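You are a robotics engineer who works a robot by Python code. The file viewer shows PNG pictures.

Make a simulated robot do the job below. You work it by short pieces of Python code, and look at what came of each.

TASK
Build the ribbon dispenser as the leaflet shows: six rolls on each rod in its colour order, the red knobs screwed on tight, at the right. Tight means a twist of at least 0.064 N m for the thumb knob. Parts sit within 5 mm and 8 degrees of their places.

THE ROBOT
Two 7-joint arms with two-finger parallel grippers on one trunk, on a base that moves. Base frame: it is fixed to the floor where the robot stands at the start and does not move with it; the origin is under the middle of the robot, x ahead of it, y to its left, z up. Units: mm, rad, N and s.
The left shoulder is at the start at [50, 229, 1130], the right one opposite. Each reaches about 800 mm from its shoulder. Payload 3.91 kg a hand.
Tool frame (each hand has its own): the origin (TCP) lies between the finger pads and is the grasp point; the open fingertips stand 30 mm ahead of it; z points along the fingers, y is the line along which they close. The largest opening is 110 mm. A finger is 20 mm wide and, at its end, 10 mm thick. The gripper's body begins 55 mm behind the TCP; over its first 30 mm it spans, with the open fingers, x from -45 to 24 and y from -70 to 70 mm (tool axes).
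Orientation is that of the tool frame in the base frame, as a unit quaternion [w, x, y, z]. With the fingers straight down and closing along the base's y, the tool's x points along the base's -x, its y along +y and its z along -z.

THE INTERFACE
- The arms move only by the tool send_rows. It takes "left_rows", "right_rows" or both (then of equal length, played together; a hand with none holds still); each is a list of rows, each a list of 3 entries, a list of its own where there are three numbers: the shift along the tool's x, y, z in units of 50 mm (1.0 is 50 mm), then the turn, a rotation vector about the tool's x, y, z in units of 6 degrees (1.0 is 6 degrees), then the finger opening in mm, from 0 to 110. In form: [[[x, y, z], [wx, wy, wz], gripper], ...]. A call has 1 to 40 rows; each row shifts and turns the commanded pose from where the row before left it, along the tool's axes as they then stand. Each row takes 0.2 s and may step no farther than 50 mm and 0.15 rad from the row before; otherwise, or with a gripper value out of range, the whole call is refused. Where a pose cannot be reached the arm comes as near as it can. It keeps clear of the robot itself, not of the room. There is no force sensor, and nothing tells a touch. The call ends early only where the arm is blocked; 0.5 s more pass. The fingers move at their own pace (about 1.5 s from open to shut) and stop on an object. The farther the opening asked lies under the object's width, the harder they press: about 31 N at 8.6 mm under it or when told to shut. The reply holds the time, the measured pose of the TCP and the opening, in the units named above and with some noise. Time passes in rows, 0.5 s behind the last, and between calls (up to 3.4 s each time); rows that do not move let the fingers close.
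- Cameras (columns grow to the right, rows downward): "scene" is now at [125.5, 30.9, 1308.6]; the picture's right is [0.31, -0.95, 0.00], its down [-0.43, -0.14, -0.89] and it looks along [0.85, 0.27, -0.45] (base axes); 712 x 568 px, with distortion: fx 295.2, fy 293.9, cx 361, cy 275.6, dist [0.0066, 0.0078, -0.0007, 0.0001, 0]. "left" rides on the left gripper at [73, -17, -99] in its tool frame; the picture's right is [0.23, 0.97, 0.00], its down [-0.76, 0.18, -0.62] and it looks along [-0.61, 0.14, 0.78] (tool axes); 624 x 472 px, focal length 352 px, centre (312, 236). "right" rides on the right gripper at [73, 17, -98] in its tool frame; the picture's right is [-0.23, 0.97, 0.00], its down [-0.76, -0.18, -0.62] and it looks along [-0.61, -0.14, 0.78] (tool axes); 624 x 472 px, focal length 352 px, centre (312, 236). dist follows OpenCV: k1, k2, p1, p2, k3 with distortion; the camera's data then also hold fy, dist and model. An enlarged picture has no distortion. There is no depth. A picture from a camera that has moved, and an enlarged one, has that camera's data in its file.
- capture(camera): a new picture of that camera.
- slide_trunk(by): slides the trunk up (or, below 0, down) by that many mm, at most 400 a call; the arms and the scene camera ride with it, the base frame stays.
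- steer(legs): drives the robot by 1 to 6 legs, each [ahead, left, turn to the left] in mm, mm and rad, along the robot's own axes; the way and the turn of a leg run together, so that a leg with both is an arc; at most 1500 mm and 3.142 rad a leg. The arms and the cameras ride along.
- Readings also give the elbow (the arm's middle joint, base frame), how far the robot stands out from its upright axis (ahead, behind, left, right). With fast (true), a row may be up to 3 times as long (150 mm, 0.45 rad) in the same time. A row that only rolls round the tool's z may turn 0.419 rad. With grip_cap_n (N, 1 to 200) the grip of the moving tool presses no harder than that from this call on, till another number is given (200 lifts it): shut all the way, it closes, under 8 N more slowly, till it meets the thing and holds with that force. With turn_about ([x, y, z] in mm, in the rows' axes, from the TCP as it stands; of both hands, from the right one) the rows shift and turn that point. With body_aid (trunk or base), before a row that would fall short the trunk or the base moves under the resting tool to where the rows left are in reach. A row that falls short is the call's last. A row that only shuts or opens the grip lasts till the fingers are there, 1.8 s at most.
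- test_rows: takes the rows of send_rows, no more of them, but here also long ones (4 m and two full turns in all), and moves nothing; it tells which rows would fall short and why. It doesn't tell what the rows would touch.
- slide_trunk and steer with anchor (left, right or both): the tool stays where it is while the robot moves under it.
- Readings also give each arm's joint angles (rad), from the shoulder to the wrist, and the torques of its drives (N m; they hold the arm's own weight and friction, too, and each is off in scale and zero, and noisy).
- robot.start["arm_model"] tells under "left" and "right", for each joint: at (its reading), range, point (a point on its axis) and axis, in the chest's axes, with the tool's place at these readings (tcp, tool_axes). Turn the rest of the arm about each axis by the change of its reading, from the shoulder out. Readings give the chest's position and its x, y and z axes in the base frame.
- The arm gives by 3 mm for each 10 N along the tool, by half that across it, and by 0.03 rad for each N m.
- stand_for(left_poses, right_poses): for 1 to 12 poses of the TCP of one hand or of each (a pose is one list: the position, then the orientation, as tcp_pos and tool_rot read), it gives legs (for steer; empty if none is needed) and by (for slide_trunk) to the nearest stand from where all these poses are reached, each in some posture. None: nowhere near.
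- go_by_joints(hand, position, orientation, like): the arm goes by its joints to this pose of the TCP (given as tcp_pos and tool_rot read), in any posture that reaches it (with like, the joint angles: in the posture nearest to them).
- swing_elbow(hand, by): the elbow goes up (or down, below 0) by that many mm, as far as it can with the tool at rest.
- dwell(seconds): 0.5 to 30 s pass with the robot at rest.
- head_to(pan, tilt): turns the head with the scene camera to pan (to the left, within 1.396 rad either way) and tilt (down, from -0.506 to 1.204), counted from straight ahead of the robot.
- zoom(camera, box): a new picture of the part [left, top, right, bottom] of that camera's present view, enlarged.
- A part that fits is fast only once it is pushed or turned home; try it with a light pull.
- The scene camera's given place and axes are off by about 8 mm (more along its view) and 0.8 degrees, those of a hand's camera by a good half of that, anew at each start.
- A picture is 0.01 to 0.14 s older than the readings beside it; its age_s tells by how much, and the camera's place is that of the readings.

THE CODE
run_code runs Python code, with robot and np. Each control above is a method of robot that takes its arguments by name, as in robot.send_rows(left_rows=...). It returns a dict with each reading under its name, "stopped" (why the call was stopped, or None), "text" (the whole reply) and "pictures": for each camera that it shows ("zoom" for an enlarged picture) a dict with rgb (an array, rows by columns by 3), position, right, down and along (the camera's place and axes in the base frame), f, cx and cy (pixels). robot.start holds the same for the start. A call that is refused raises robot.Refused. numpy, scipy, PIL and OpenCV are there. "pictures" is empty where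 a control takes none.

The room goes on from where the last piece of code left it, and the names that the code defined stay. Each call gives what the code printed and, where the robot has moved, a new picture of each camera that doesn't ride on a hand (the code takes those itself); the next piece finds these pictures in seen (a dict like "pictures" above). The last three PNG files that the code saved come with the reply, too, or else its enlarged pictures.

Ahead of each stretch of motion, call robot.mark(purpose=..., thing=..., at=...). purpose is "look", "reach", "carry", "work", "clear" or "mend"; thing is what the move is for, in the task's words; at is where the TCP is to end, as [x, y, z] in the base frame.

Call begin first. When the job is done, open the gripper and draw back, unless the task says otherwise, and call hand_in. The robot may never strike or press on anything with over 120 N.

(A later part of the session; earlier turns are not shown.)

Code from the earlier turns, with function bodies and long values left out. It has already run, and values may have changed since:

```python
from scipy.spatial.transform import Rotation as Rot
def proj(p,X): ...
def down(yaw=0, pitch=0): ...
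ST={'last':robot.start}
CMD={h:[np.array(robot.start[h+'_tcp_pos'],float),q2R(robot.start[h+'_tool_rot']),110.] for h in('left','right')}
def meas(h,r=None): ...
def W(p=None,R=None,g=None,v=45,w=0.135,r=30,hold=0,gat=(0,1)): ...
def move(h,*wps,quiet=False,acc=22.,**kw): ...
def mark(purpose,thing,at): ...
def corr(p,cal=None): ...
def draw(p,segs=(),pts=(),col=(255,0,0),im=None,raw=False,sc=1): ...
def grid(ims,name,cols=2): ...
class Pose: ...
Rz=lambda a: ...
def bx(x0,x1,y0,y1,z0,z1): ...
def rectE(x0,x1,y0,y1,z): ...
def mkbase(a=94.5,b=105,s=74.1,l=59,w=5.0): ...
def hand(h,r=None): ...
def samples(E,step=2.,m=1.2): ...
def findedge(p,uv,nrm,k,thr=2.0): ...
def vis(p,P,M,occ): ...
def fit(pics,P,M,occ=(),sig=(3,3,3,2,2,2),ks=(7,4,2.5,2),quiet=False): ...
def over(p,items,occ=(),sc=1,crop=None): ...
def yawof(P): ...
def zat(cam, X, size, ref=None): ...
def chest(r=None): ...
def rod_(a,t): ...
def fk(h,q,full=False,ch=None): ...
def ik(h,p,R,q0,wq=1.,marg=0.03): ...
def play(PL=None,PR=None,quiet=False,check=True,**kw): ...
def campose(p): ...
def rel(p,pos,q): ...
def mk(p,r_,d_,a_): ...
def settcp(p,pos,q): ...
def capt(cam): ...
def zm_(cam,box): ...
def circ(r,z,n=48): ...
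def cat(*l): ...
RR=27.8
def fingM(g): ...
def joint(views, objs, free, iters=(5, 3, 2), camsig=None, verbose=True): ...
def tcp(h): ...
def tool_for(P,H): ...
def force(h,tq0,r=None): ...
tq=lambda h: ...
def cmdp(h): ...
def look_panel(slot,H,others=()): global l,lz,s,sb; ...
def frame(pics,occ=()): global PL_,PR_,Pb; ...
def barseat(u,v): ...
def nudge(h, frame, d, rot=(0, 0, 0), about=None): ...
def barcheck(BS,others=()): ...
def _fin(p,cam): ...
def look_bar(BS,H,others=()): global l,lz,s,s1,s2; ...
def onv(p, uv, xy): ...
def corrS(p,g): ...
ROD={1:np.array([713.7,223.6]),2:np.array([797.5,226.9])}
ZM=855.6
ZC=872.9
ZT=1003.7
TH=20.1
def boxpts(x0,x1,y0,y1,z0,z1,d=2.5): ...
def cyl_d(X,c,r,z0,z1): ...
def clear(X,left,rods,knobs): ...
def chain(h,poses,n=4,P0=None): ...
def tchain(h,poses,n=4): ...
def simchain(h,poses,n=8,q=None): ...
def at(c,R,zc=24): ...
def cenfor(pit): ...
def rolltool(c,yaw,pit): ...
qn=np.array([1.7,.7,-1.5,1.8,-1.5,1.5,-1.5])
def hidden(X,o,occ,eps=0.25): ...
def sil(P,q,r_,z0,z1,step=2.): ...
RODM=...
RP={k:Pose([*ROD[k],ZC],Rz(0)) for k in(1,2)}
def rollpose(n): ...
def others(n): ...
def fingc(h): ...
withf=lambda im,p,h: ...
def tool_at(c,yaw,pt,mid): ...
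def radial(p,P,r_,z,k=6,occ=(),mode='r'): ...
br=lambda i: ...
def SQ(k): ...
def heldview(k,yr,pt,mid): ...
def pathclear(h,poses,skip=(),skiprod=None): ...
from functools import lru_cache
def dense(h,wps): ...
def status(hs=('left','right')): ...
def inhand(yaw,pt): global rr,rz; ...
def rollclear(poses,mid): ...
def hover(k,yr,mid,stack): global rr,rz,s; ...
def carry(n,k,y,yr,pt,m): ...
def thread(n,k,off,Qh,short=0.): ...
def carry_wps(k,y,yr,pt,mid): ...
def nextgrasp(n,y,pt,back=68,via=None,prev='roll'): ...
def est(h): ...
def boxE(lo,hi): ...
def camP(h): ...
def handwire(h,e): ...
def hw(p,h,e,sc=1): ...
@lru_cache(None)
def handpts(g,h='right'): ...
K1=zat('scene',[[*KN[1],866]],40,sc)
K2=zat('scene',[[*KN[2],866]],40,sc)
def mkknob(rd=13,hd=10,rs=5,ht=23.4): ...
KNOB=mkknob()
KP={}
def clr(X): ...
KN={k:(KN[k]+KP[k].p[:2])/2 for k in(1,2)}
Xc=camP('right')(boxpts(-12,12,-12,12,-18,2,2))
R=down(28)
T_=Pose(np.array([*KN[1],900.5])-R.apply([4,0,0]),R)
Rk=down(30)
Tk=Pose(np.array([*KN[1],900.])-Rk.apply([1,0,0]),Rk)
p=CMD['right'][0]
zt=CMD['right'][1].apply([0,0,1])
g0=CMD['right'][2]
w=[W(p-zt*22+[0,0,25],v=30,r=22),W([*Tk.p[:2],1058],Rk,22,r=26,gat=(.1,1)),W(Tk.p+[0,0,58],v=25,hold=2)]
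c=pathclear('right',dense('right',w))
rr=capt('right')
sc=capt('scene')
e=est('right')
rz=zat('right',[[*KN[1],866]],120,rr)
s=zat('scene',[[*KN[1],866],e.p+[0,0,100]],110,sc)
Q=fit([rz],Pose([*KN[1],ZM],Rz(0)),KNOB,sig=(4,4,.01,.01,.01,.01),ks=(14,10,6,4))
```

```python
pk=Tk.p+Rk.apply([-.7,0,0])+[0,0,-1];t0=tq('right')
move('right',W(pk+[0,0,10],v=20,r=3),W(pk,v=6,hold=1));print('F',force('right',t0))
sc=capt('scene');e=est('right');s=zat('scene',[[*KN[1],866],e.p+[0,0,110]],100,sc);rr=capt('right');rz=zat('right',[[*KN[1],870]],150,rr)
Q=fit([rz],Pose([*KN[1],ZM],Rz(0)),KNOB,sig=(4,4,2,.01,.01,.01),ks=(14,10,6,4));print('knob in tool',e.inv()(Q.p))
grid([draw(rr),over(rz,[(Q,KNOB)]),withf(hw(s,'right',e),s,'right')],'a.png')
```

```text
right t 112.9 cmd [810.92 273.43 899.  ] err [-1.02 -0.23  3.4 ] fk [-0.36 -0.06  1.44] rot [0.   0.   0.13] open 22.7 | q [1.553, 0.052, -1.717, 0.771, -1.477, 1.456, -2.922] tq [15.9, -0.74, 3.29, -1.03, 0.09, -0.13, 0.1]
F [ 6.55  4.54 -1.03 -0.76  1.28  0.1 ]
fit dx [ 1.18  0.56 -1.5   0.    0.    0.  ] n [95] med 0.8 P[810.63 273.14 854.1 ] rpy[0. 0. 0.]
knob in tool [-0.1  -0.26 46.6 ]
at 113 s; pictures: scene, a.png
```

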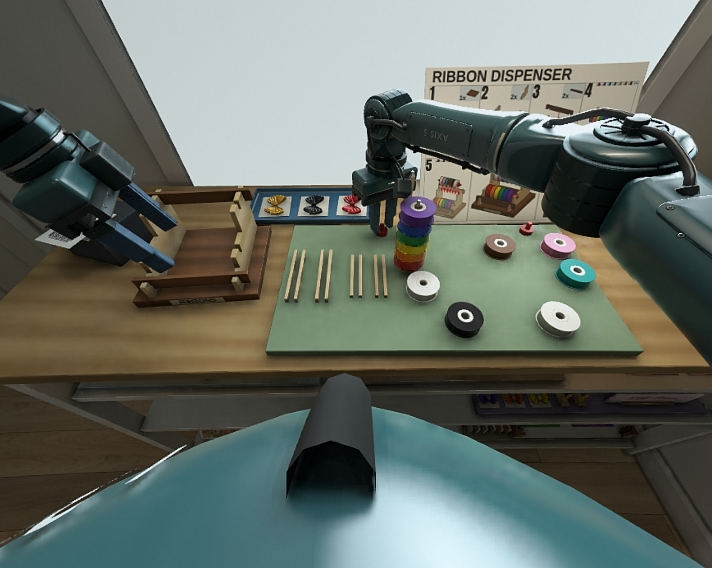

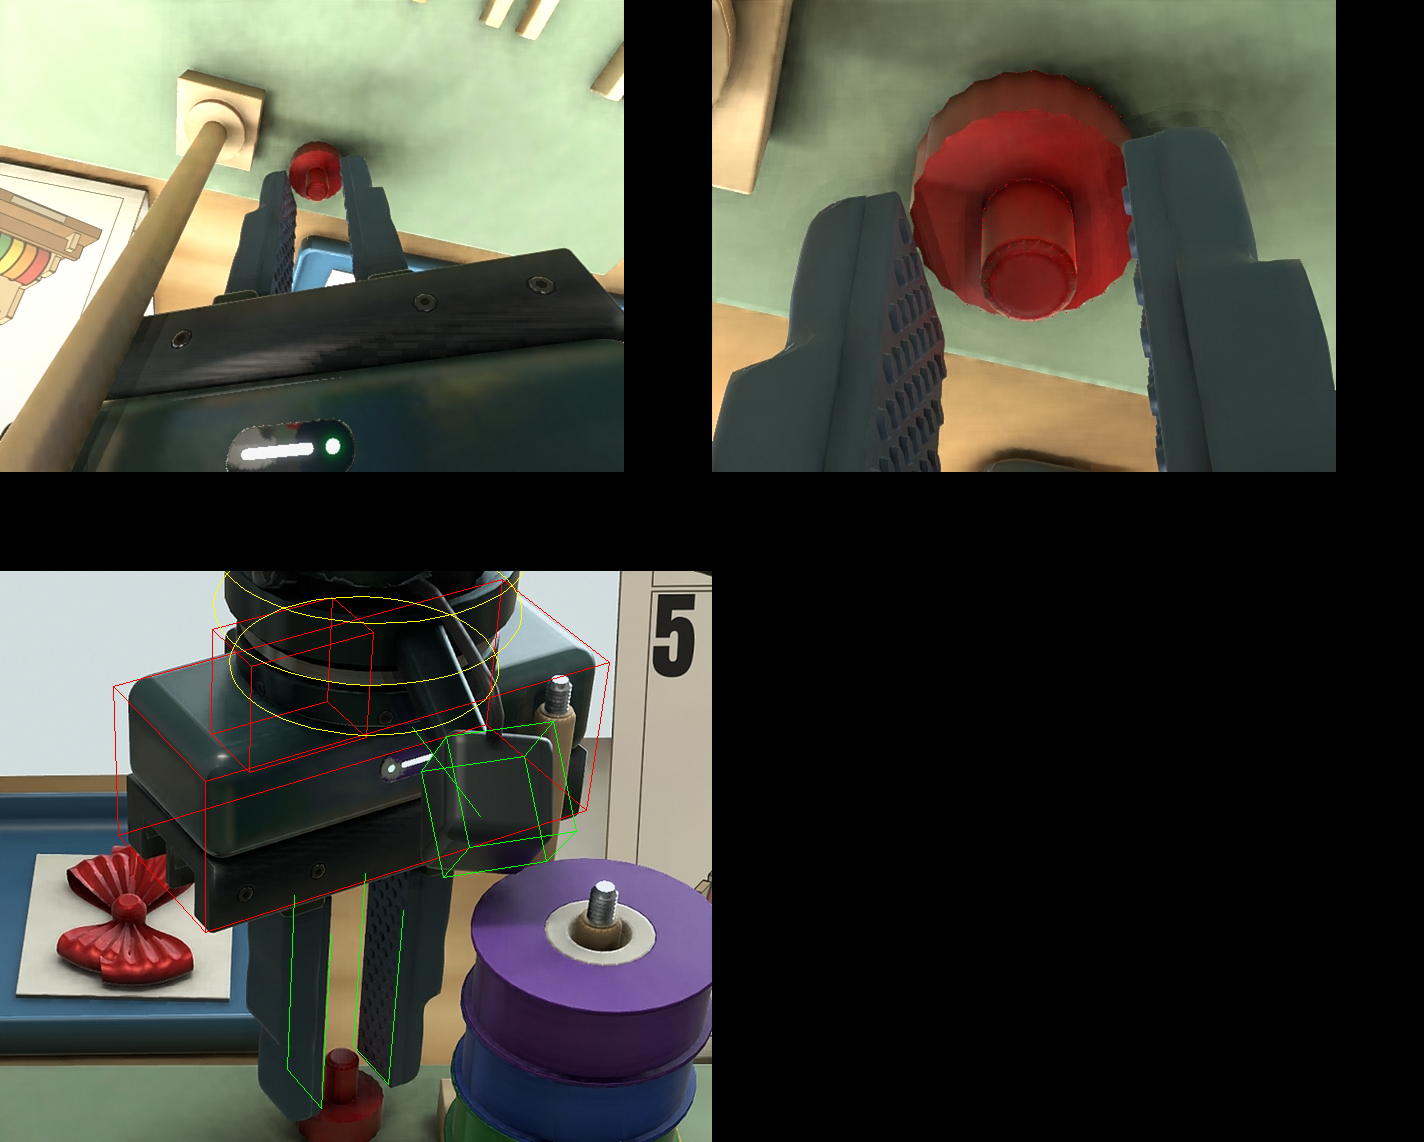

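```python
move('right',W(g=0,hold=1),grip_cap_n=15)
def knobfit(guess):
    global rr,rz
    e=est('right');rr=capt('right');P=Pose(e(guess),e.R*Rot.from_euler('x',180,degrees=True));rz=zat('right',[P([0,0,5])],130,rr);rz['occ']=[(e,fingM(meas('right')[2]))]
    Q=fit([rz],P,KNOB,sig=(2,2,1,3,3,.01),ks=(14,10,6,4));print('knob in tool',e.inv()(Q.p),'axis',(e.R.inv()*Q.R).apply([0,0,1])*57.3);return e.inv()*Q
KNOB=mkknob(rd=12.8)
Hk=knobfit([0,0,46]);grid([over(rz,[(est('right')*Hk,KNOB)])],'b.png',1)
assert 6<meas('right')[2]<12
Rs_=down(48);kb=np.array([Hk.p[0],0,46.]);Ts=Pose(np.array([*ROD[1],ZT+4])-Rs_.apply(kb),Rs_)
p=CMD['right'][0]
mark('carry','red knob',Ts.p)
move('right',W(p+[0,0,75],v=28,r=12),W([775,256,1068],down(36),r=28),W(Ts.p+[0,0,15],Rs_,v=25,r=12),W(Ts.p,v=8,hold=2))
Hk=knobfit(Hk.p);e=est('right');sc=capt('scene');s=zat('scene',[[*ROD[1],1008]],44,sc)
grid([over(rz,[(e*Hk,KNOB),(RP[1],RODM)]),over(s,[(e*Hk,KNOB),(RP[1],RODM)])],'a.png')
```

```text
right t 113.8 cmd [810.92 273.43 899.  ] err [-0.52 -1.13  2.8 ] fk [-0.03  0.14  2.47] rot [0.   0.   0.13] open 9.0 | q [1.555, 0.051, -1.717, 0.77, -1.477, 1.457, -2.922] tq [16.28, -0.1, 3.87, -0.39, 0.13, 0.03, 0.18]
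fit dx [ 0.59  0.34  0.67  0.23  0.62 -0.  ] n [56] med 0.81 P[810.32 272.28 855.07] rpy[   0.23    0.62 -149.87]
knob in tool [ 0.59 -0.34 45.33] axis [  0.62   0.23 -57.3 ]
right t 116.3 cmd [ 714.09  224.04 1053.7 ] err [-0.69  0.36  2.2 ] fk [ 0.52 -0.34  2.63] rot [ 0.15 -0.06 -0.1 ] open 9.0 | q [1.847, 0.417, -1.6, 1.435, -1.328, 1.682, -2.918] tq [13.6, -0.68, 5.12, -1.36, 0.07, -0.03, 0.13]
fit dx [ 0.24 -0.19  0.36 -0.5   0.05  0.  ] n [50] med 0.65 P[ 713.35  223.62 1009.83] rpy[  -0.55    0.2  -132.1 ]
knob in tool [ 0.82 -0.15 44.97] axis [  0.05  -0.5  -57.3 ]
at 116 s; pictures: scene, b.png, a.png
```

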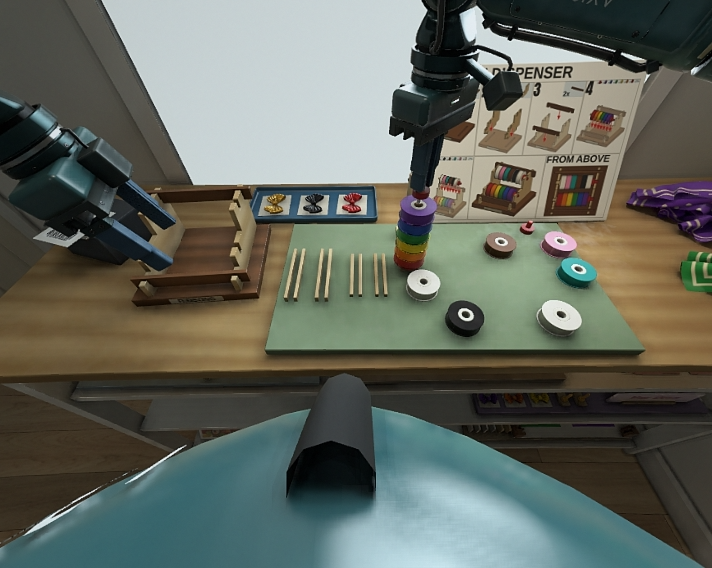

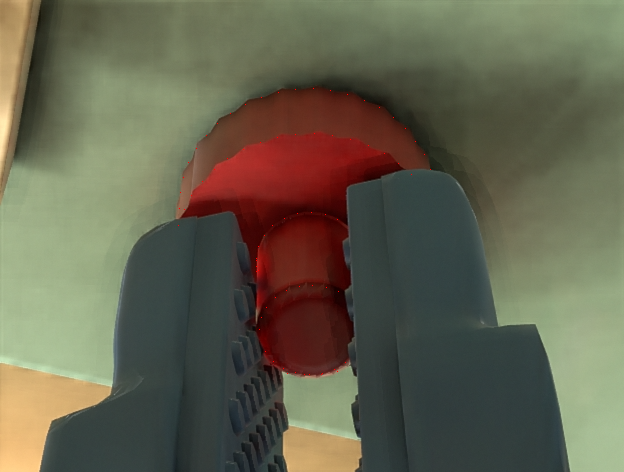

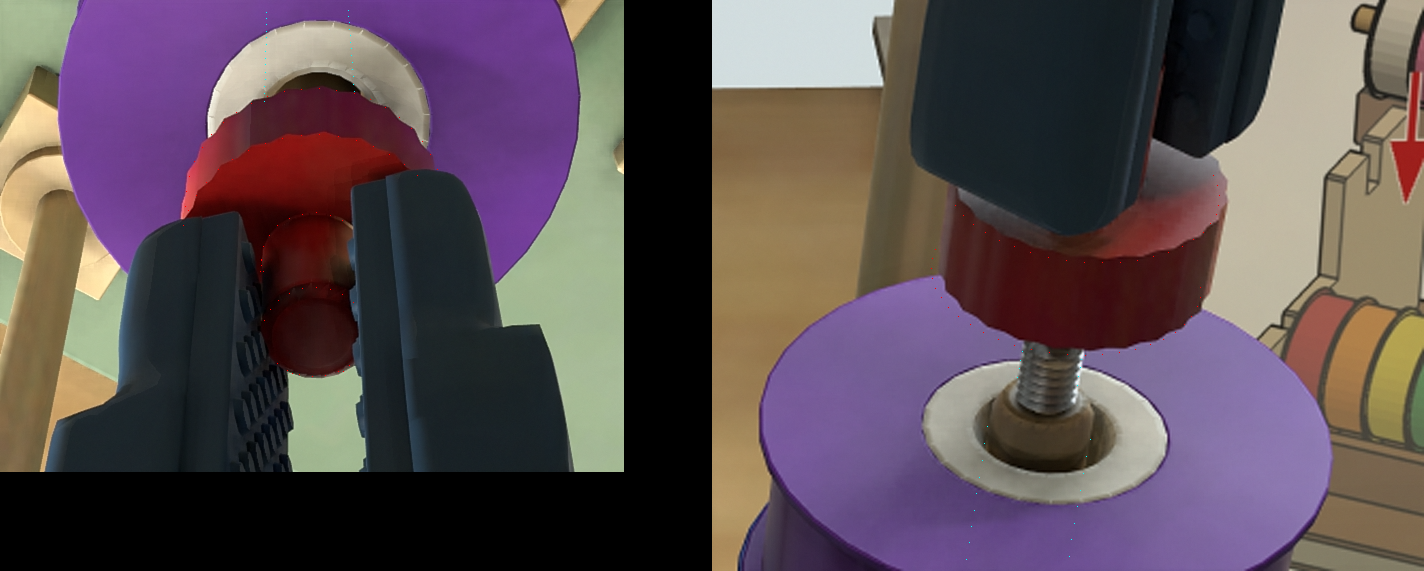

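```python
TOPM=dict(S=lambda P,q:cat(circ(RR,0,120),circ(11.9,0,60)),B=[],C=[(RR,-TH,0)])
STUD=dict(S=lambda P,q:cat(sil(P,q,2.95,-1.5,3.5,.4),sil(P,q,5.03,-5,-3.2,.3)),B=[],C=[])
def knobhover(k,Hk):
    global s,rz2
    e=est('right');sc=capt('scene');s=zat('scene',[[*ROD[k],1004]],48,sc);rr=capt('right');rz2=zat('right',[[*ROD[k],1000]],170,rr)
    fo=[(e,fingM(meas('right')[2]))];s['occ']=fo;rz2['occ']=fo;K=e*Hk
    Ks=fit([s],K,KNOB,sig=(3,3,.01,.01,.01,.01),ks=(16,10,6,4),quiet=True)
    P=Pose([*ROD[k],ZC+6*TH],Rz(0));occ=[(Ks,KNOB)]
    Ts_=fit([s],P,TOPM,occ=occ,sig=(3,3,.01,.01,.01,.01),ks=(16,10,5,3),quiet=True)
    Th_=fit([rz2],P,TOPM,occ=[(K,KNOB)],sig=(3,3,2,.01,.01,.01),ks=(16,10,5,3),quiet=True)
    St=fit([s],Pose([*ROD[k],ZC+125],Rz(0)),STUD,occ=occ+[(Ts_,dict(B=[],C=[]))],sig=(2,2,.01,.01,.01,.01),ks=(12,8,4),quiet=True)
    print('scene: knob',Ks.p,'roll',Ts_.p,'stud',St.p,'\nhand: knob',K.p,'roll',Th_.p)
    print('knob-stud scene',(Ks.p-St.p)[:2],'hand',(K.p-Th_.p+Ts_.p-St.p)[:2])
    grid([over(rz2,[(K,KNOB),(Th_,TOPM)]),over(s,[(Ks,KNOB),(Ts_,TOPM),(St,STUD)])],'a.png');return Ks,St,Ts_
Ks,St,Ts_=knobhover(1,Hk)
```

```text
scene: knob [ 714.32  222.89 1009.82] roll [711.88 223.47 993.5 ] stud [714.14 223.59 997.9 ] 
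hand: knob [ 713.35  223.62 1009.83] roll [712.47 223.81 992.54]
knob-stud scene [ 0.18 -0.7 ] hand [-1.37 -0.3 ]
at 116 s; pictures: a.png
```

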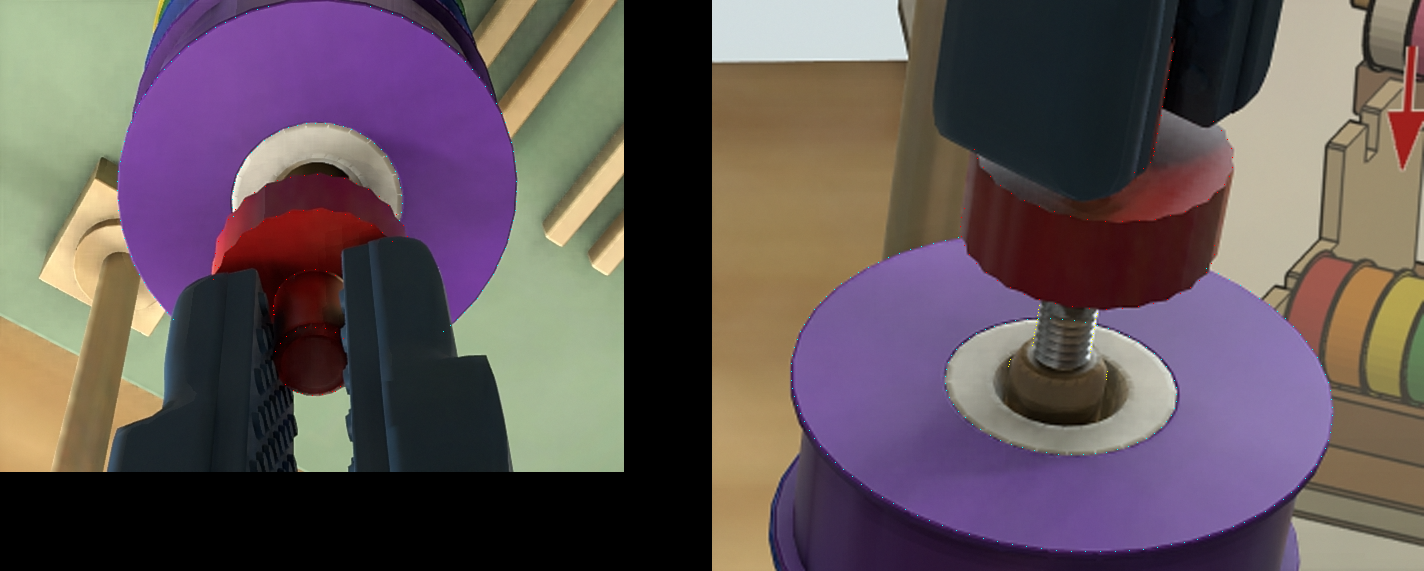

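```python
p=CMD['right'][0]+[0,.5,0];t0=tq('right')
mark('carry','red knob',p+[0,0,-9.5])
move('right',W(p+[0,0,-1],v=3,r=.5),W(p+[0,0,-9.5],v=3,hold=2));print('F',force('right',t0))
KH=[]
def knobz(k,show=True,z0=None):
    # the knob's height over the top roll, from the scene picture, with its axis held on the stud
    global s
    e=est('right');sc=capt('scene');s=zat('scene',[[*ROD[k],1003]],46,sc);s['occ']=[(e,fingM(meas('right')[2]))]
    Tt=fit([s],Pose([*ROD[k],992.8],Rz(0)),TOPM,occ=[(Pose([*ROD[k],1000],Rz(0)),KNOB)],sig=(3,3,.01,.01,.01,.01),ks=(16,10,5,3),quiet=True)
    best=None
    for z in ([z0] if z0 else [997,1000,1003]):
        Kq=fit([s],Pose([*ROD[k],z],Rz(0)),KNOB,sig=(.01,2,3,.01,.01,.01),ks=(14,8,5,4),quiet=True)
        q,X,uv,nr=vis(s,Kq,KNOB,[]);mm,ok,g=findedge(s,uv,nr,3);sco=(g*ok).mean()
        if best is None or sco>best[0]: best=(sco,Kq)
    Kq=best[1];print('knob',Kq.p,'roll',Tt.p,'tq7',tq('right')[6]);KH.append((Kq.p.copy(),Tt.p.copy()))
    im=over(s,[(Kq,KNOB)])
    if show:
        rr=capt('right');rz=zat('right',[Kq.p+[0,0,8]],110,rr);grid([im,draw(rz)],'a.png')
    return Kq,im
Kq,_=knobz(1)
```

```text
right t 117.4 cmd [ 714.09  224.54 1044.2 ] err [ 0.71 -1.74  3.  ] fk [ 0.83 -1.12  3.02] rot [ 0.3  -0.12 -0.1 ] open 9.0 | q [1.833, 0.421, -1.607, 1.447, -1.342, 1.667, -2.913] tq [13.12, 0.19, 5.1, -0.71, 0.1, -0.05, 0.1]
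F [-4.   -3.16 -1.43  0.64 -0.74  0.03]
knob [ 713.7   223.03 1000.67] roll [713.36 222.94 992.8 ] tq7 0.1
at 117 s; pictures: scene, a.png
```

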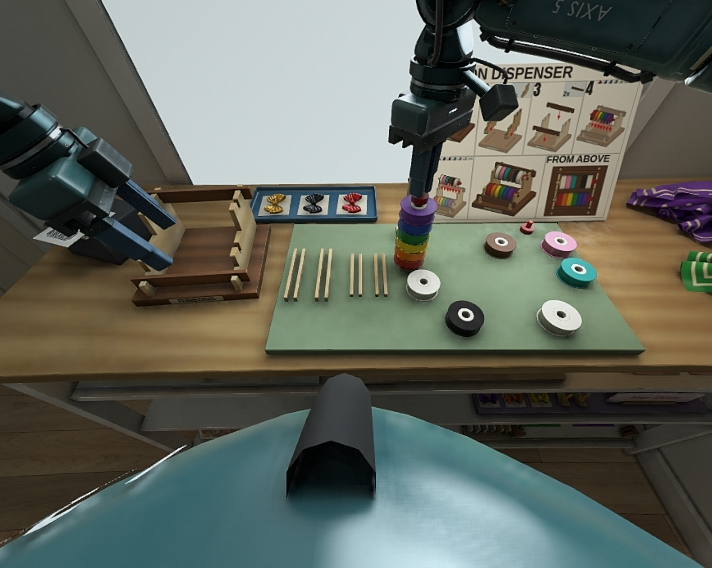

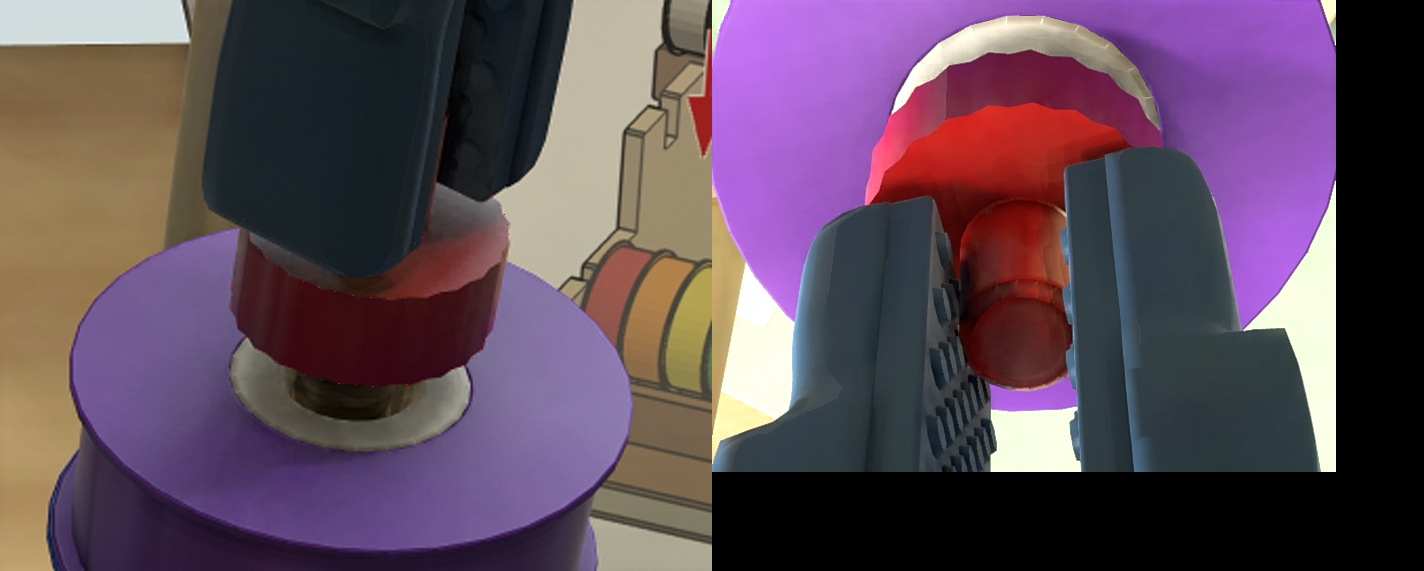

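```python
def spin(h,ang,dz=0.,g=None,step=0.36,tail=0):
    # roll about the tool's z by ang (rad, + = clockwise from above); dz is taken in the first, slow rows
    p,R,g0=CMD[h];g=g0 if g is None else g;sg=np.sign(ang);left_=abs(ang);ps=[];a=0
    for i,d in enumerate((.06,.14)):
        d=min(d,left_);left_-=d;a+=d;ps.append([p+[0,0,dz*(i+1)/2],R*Rot.from_rotvec([0,0,sg*a]),g])
    end=[.2,.08] if left_>.9 else []
    body=left_-sum(end);n=int(np.ceil(body/step));ds=[body/n]*n if n else []
    for d in ds+end: a+=d;ps.append([p+[0,0,dz],R*Rot.from_rotvec([0,0,sg*a]),g])
    return ps+[ps[-1]]*tail
mark('work','red knob',CMD['right'][0]+[0,0,-4])
play(PR=spin('right',np.pi,-3,step=.3));print('F',force('right',t0))
Kq,_=knobz(1)
```

```text
right t 120.4 cmd [ 714.09  224.54 1041.2 ] err [ 0.01 -0.94  3.8 ] fk [ 0.   -0.54  3.06] rot [-0.1  -0.05 -0.2 ] open 9.1 | q [1.988, 0.396, -1.852, 1.45, -1.176, 1.515, 0.185] tq [12.81, -0.85, 4.05, -1.39, 0.16, -0.11, 0.17]
F [ 1.23  0.11 -2.74  0.08  0.26 -0.04]
knob [713.7  224.94 999.84] roll [714.54 224.31 992.8 ] tq7 0.17
at 120 s; pictures: scene, a.png
```

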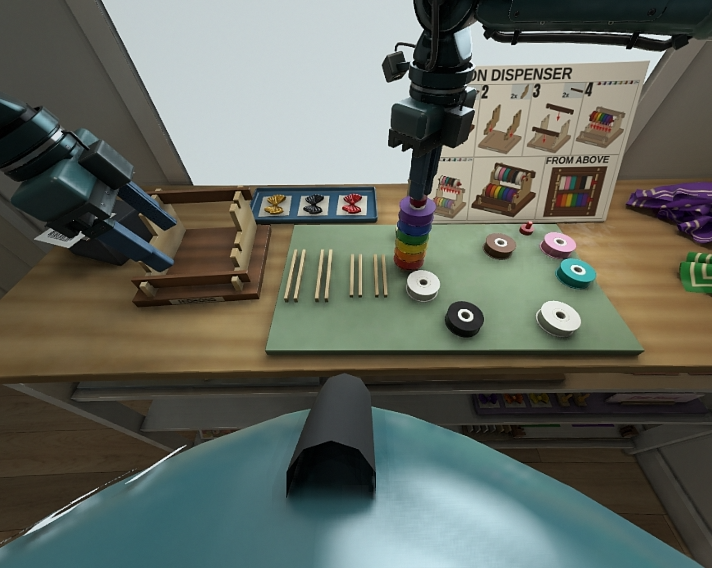

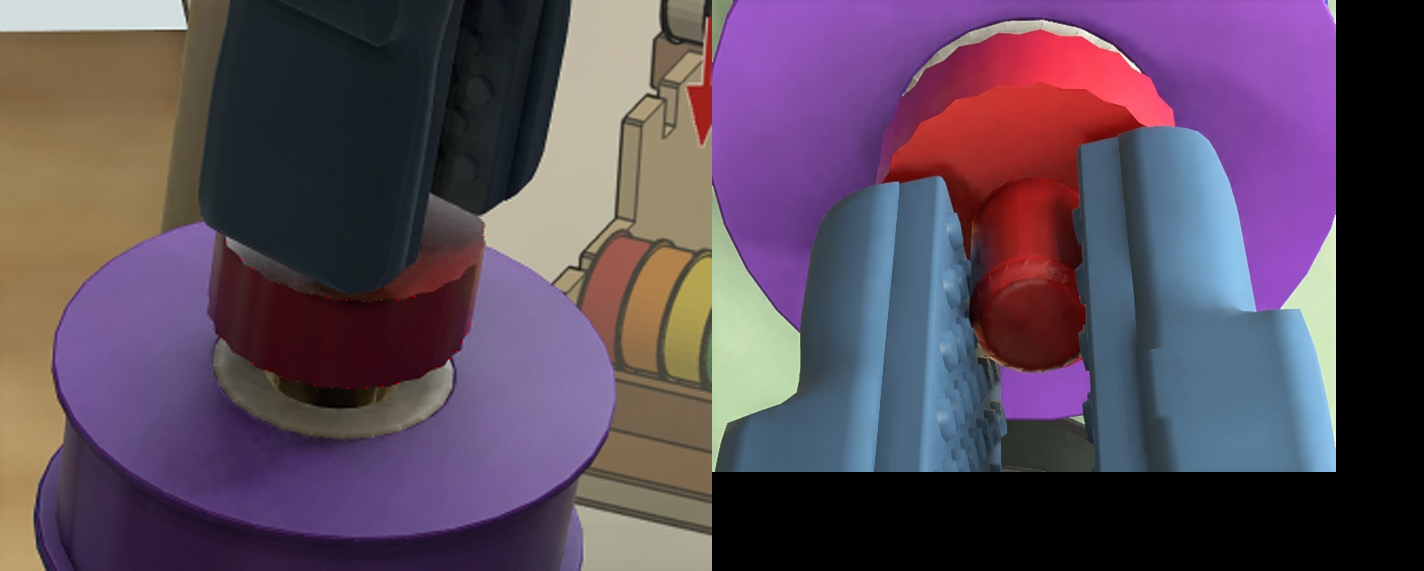

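```python
print([l for l in ST['last']['text'].split('\n') if 'allow' in l])
def gapz(k): 
    Kq,Tt=KH[-1];return Kq[2]-Tt[2]-(Tt[0]-ROD[k][0])*.72
print('gap',[round(a[2]-b[2]-(b[0]-ROD[1][0])*.72,2) for a,b in KH])
play(PR=spin('right',2.65,-1,step=.3));print('F',force('right',t0))
Kq,_=knobz(1);print('gap',gapz(1))
```

```text
["right joints allow a turn about the tool's z of: [3.142, -3.142]"]
gap [np.float64(8.12), np.float64(6.44)]
right t 123.1 cmd [ 714.09  224.54 1040.2 ] err [0.31 0.06 3.8 ] fk [-0.05  0.22  3.92] rot [-0.04 -0.32 -0.06] open 9.1 | q [2.215, 0.291, -2.204, 1.456, -0.892, 1.3, 2.712] tq [12.01, -0.03, 2.9, -2.54, 0.15, -0.05, 0.23]
F [ 7.14 -1.51 -3.34  0.31  1.37 -0.11]
knob [713.7  223.23 998.76] roll [713.53 223.1  992.8 ] tq7 0.23
gap 6.079293500002282
at 123 s; pictures: scene, a.png
```

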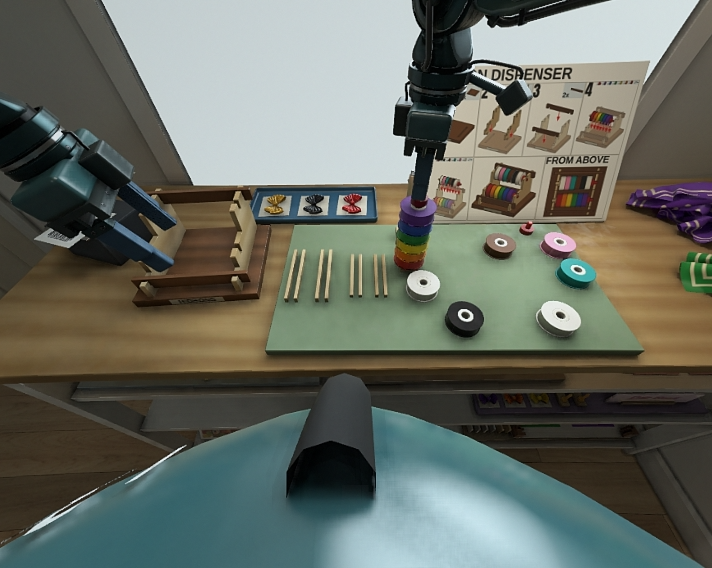

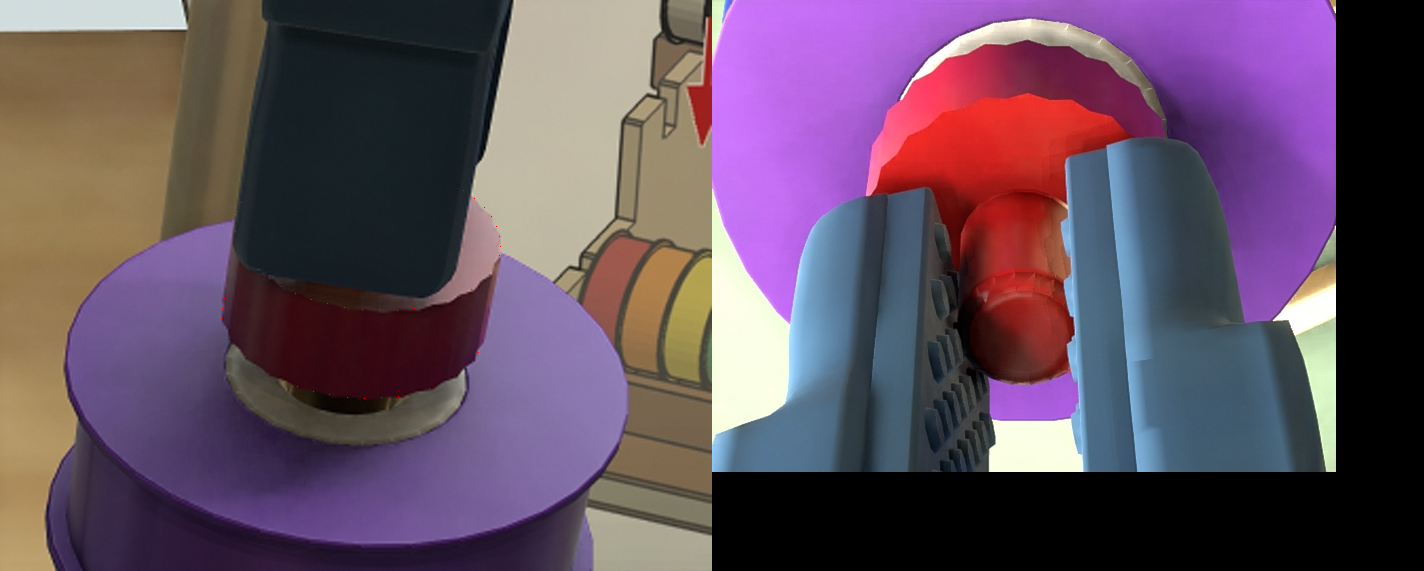

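```python
def flute(show=False):
    # phase of the flutes in the hand picture (degrees, modulo one flute) and their count
    e=est('right');rr=capt('right');P=e*Hk;rz=zat('right',[P([0,0,5])],110,rr);rz['occ']=[(e,fingM(meas('right')[2]))]
    Q=fit([rz],P,KNOB,sig=(2,2,3,.01,.01,.01),ks=(20,12,7),quiet=True)
    a=np.radians(np.arange(-235,-125,.5));X=np.c_[12.8*np.cos(a),12.8*np.sin(a),0*a];q=corr(rz)
    Rq=Pose(Q.p,e.R*Rot.from_euler('x',180,degrees=True)*Rz(180))
    uv=proj(q,Rq(X));nr=proj(q,Rq(X*1.05))-uv;L=np.linalg.norm(nr,axis=1);nr/=L[:,None]
    m,ok,g=findedge(rz,uv,nr,9);d=((m-uv)*nr).sum(1)/L*.64;d-=np.polyval(np.polyfit(a,d,2),a)
    sp={N:(d*np.exp(1j*N*a)).mean() for N in range(14,30)};N=max(sp,key=lambda n:abs(sp[n]))
    return N,round(float(abs(sp[N])),3),round(float(np.degrees(np.angle(sp[20]))/20%18),1),rz
def stroke(k,ang=5.55,back=5.55,dz=-.9,cap=15):
    mark('work','red knob',CMD['right'][0])
    p,R,g=CMD['right'];play(PR=[[p,R,20]]+spin('right',-back,g=20,step=.41),quiet=True)
    play(PR=[[*CMD['right'][:2],0]],quiet=True,grip_cap_n=cap);f0=flute();print('closed',meas('right')[2],'q7',ST['last']['right_joint angles'][6],'flute',f0[:3])
    play(PR=spin('right',ang,dz,step=.36));f1=flute();print('flute',f1[:3])
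    Kq,im=knobz(k,False,KH[-1][0][2]-.7);print('gap',round(gapz(k),2));grid([im,draw(f0[3]),draw(f1[3])],'a.png',3)
print(flute()[:3])
stroke(1)
```

```text
(24, 0.082, 9.9)
closed 8.9 q7 -2.672 flute (24, 0.075, 4.3)
right t 132.4 cmd [ 714.09  224.54 1039.3 ] err [-0.19 -0.34  2.3 ] fk [-0.1   0.74  3.47] rot [ 0.   -0.    0.03] open 9.2 | q [2.201, 0.298, -2.189, 1.457, -0.906, 1.306, 2.719] tq [12.63, 0.75, 4.34, -2.75, 0.04, 0.0, 0.1]
flute (24, 0.074, 9.6)
knob [713.7  223.08 997.66] roll [713.28 223.46 992.8 ] tq7 0.1
gap 5.16
at 132 s; pictures: scene
```

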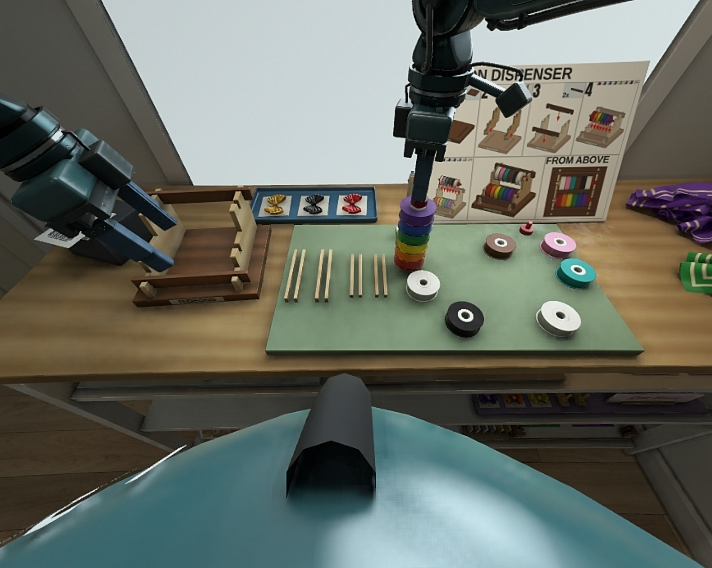

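```python
def flute():
    e=est('right');rr=capt('right');P=e*Hk;rz=zat('right',[P([0,0,5])],110,rr);rz['occ']=[(e,fingM(meas('right')[2]))]
    Q=fit([rz],P,KNOB,sig=(2,2,3,.01,.01,.01),ks=(20,12,7),quiet=True)
    a=np.radians(np.arange(-232.5,-127.5,.5));X=np.c_[12.8*np.cos(a),12.8*np.sin(a),0*a];q=corr(rz)
    Rq=Pose(Q.p,e.R*Rot.from_euler('x',180,degrees=True)*Rz(180))
    uv=proj(q,Rq(X));nr=proj(q,Rq(X*1.05))-uv;L=np.linalg.norm(nr,axis=1);nr/=L[:,None]
    m,ok,g=findedge(rz,uv,nr,9);d=((m-uv)*nr).sum(1)/L*.64;d-=np.polyval(np.polyfit(a,d,2),a)
    c=(d*np.exp(24j*a)).mean();return round(float(abs(c)),3),round(float(np.degrees(np.angle(c))/24%15),1),e.inv()(Q.p).round(1),rz
def stroke(k,ang=5.55,back=5.55,dz=-.9,cap=15):
    mark('work','red knob',CMD['right'][0])
    p,R,g=CMD['right'];play(PR=[[p,R,20]]+spin('right',-back,g=20,step=.41),quiet=True)
    play(PR=[[*CMD['right'][:2],0]],quiet=True,grip_cap_n=cap);f0=flute();print('closed',meas('right')[2],'q7',ST['last']['right_joint angles'][6],'flute',f0[:3])
    play(PR=spin('right',ang,dz,step=.36));f1=flute();print('flute',f1[:3])
    Kq,im=knobz(k,False,KH[-1][0][2]-.7);print('gap',round(gapz(k),2));grid([draw(f0[3]),draw(f1[3]),im],'a.png',2)
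print(flute()[:3]);stroke(1)
```

```text
(0.068, 14.8, array([ 1.1,  0. , 42.8]))
closed 9.0 q7 -2.672 flute (0.065, 12.3, array([ 0.1, -0.1, 43.6]))
right t 141.9 cmd [ 714.09  224.54 1038.4 ] err [-0.59 -0.84  2.6 ] fk [-0.22 -0.45  3.71] rot [0.25 0.05 0.03] open 9.1 | q [2.196, 0.302, -2.187, 1.457, -0.909, 1.304, 2.717] tq [12.8, -0.86, 4.3, -3.14, 0.07, 0.0, 0.18]
flute (0.049, 14.3, array([ 0.7,  0. , 42.3]))
knob [713.7  223.17 997.72] roll [715.12 223.14 992.8 ] tq7 0.18
gap 3.9
at 142 s; pictures: scene, a.png
```

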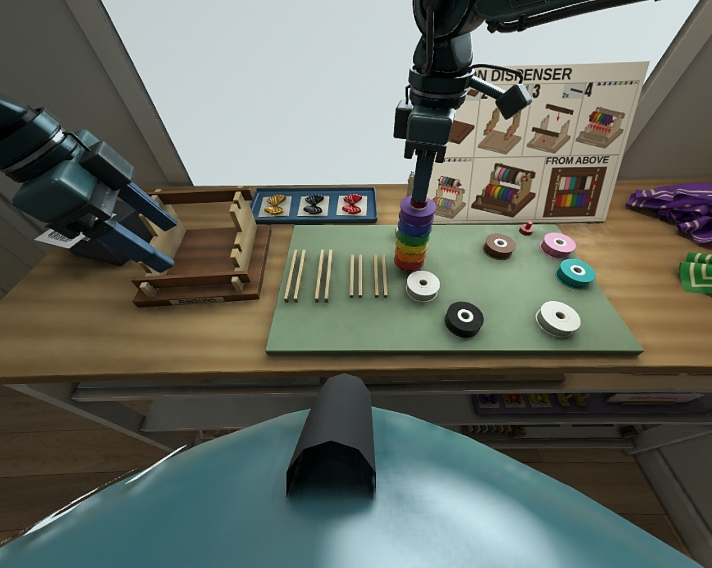

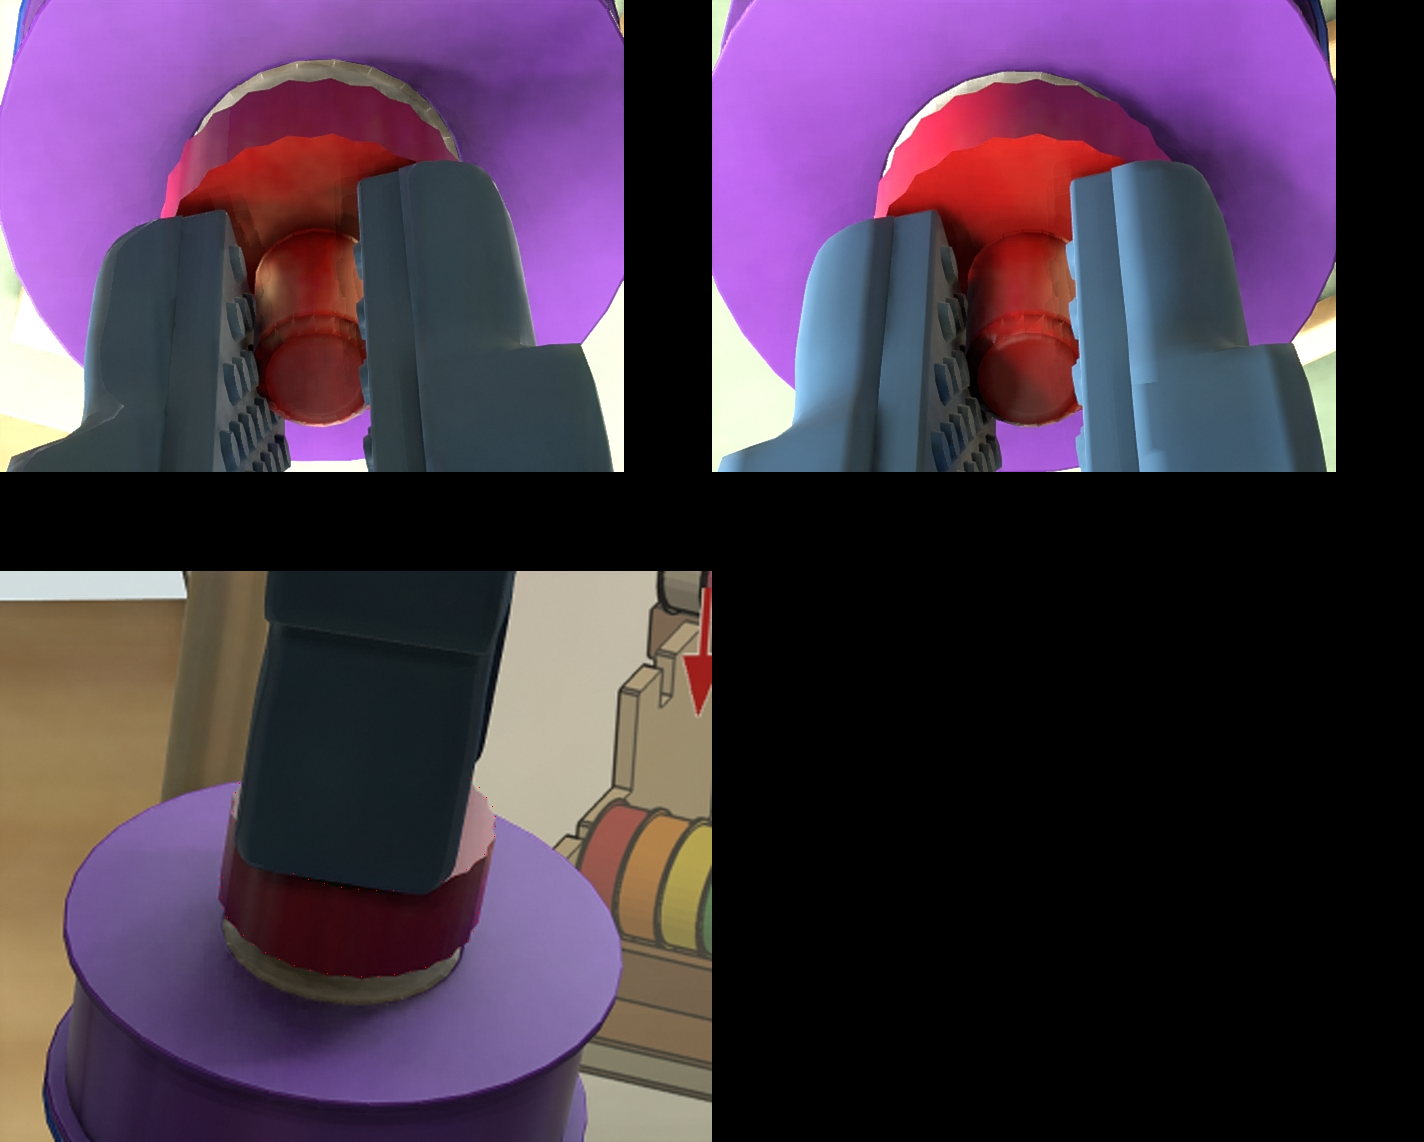

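```python
def regrip(back=5.55,cap=20):
    mark('work','red knob',CMD['right'][0])
    p,R,g=CMD['right'];play(PR=[[p,R,20]]+spin('right',-back,g=20,step=.41),quiet=True)
    play(PR=[[*CMD['right'][:2],0]],quiet=True,grip_cap_n=cap);f0=flute();print('closed',meas('right')[2],'q7',ST['last']['right_joint angles'][6],'flute',f0[:3]);return f0
def part(k,deg,dz=0.,step=.3):
    play(PR=spin('right',np.radians(deg),dz,step=step),quiet=True);f=flute();Kq,im=knobz(k,False,KH[-1][0][2]-.3)
    print('turned',deg,'flute',f[:3],'gap',round(gapz(k),2),'q7',ST['last']['right_joint angles'][6],'open',meas('right')[2],'tq',tq('right'));return f,im
f0=regrip();f1,im=part(1,157.5,-.3)
grid([draw(f0[3]),draw(f1[3]),im],'a.png',2)
```

```text
closed 8.7 q7 -2.674 flute (0.062, 11.8, array([ 0.9, -0.2, 43.2]))
knob [713.7  225.28 997.91] roll [714.99 224.94 992.8 ] tq7 0.13
turned 157.5 flute (0.03, 12.6, array([ 0.9, -0.2, 43.2])) gap 4.19 q7 0.038 open 8.7 tq [13.53  0.2   4.98 -1.97 -0.02 -0.19  0.13]
at 150 s; pictures: scene, a.png
```

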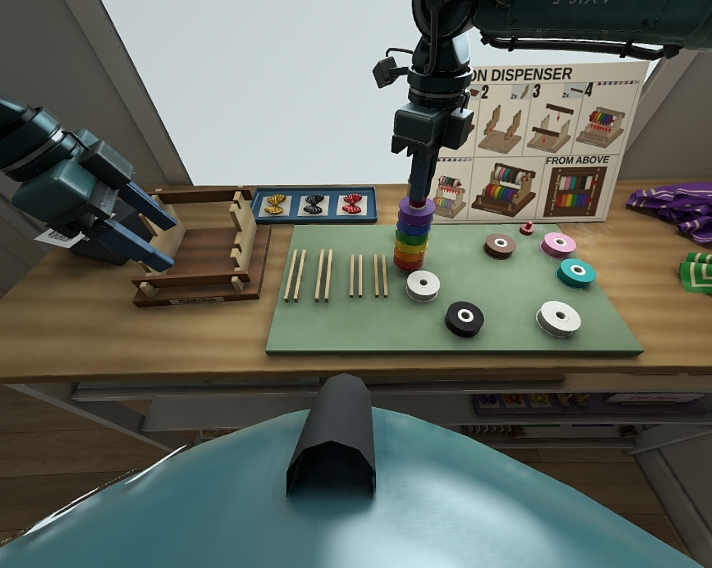

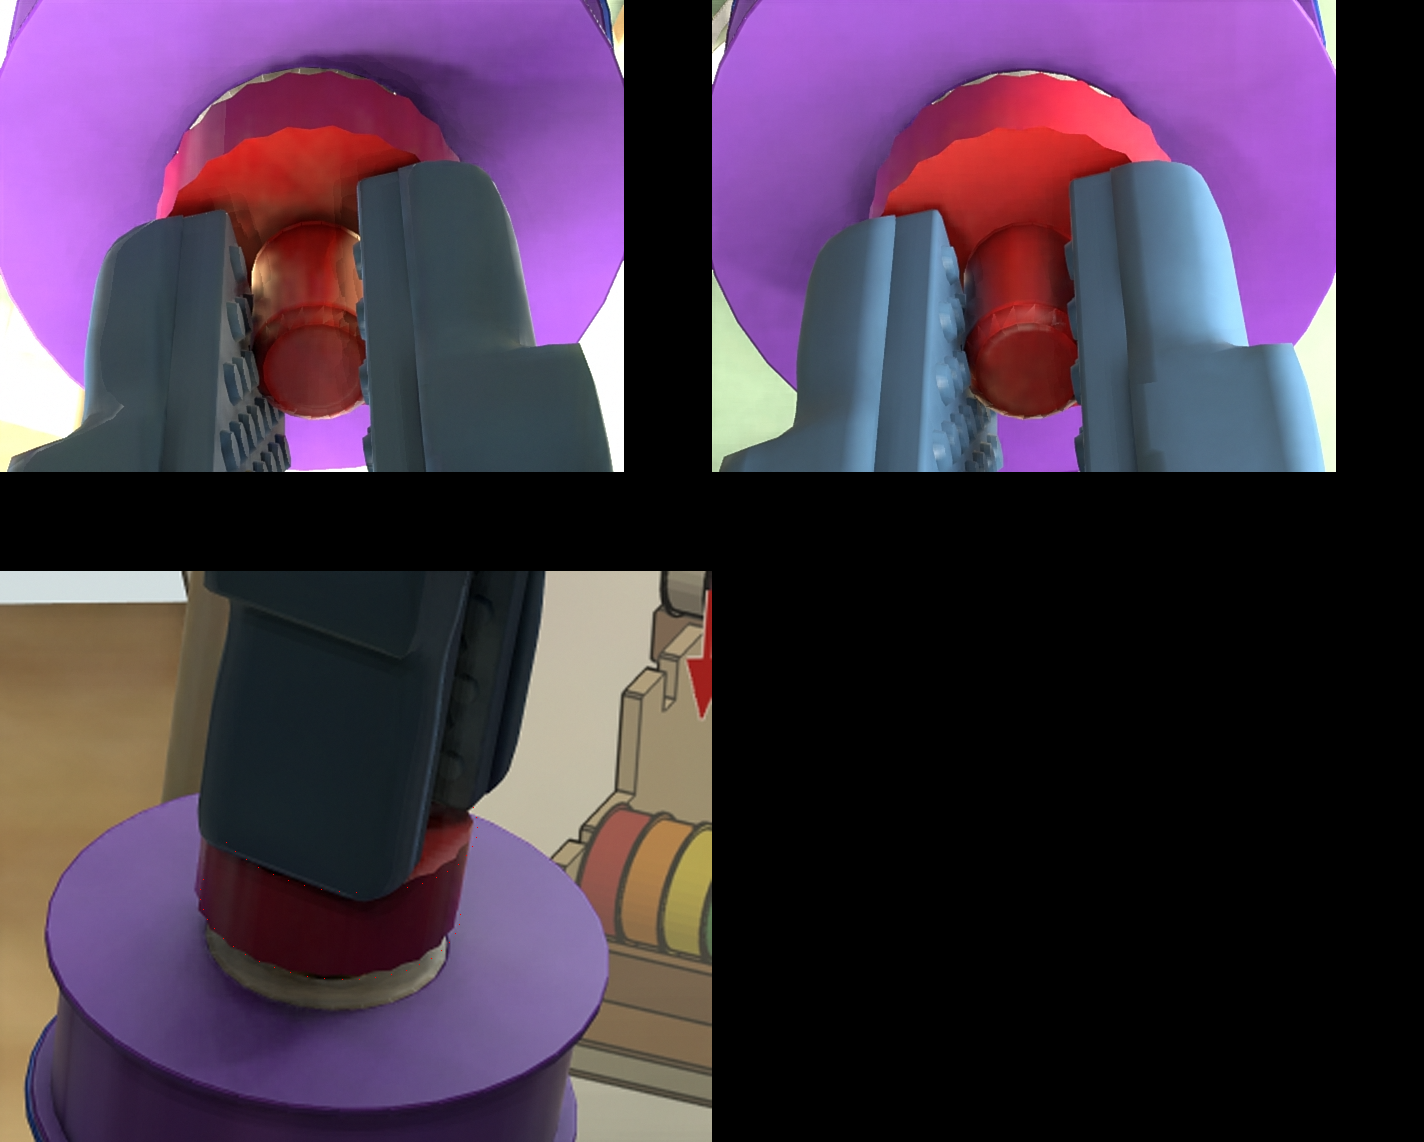

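```python
f2,im=part(1,157.5,-.3)
grid([draw(f1[3]),draw(f2[3]),im],'a.png',2)
```

```text
knob [713.7  222.65 997.04] roll [713.42 223.1  992.8 ] tq7 0.13
turned 157.5 flute (0.053, 13.6, array([ 1.2, -0. , 42.5])) gap 4.44 q7 2.677 open 8.7 tq [13.17 -0.31  4.1  -3.22  0.12  0.07  0.13]
at 152 s; pictures: scene, a.png
```

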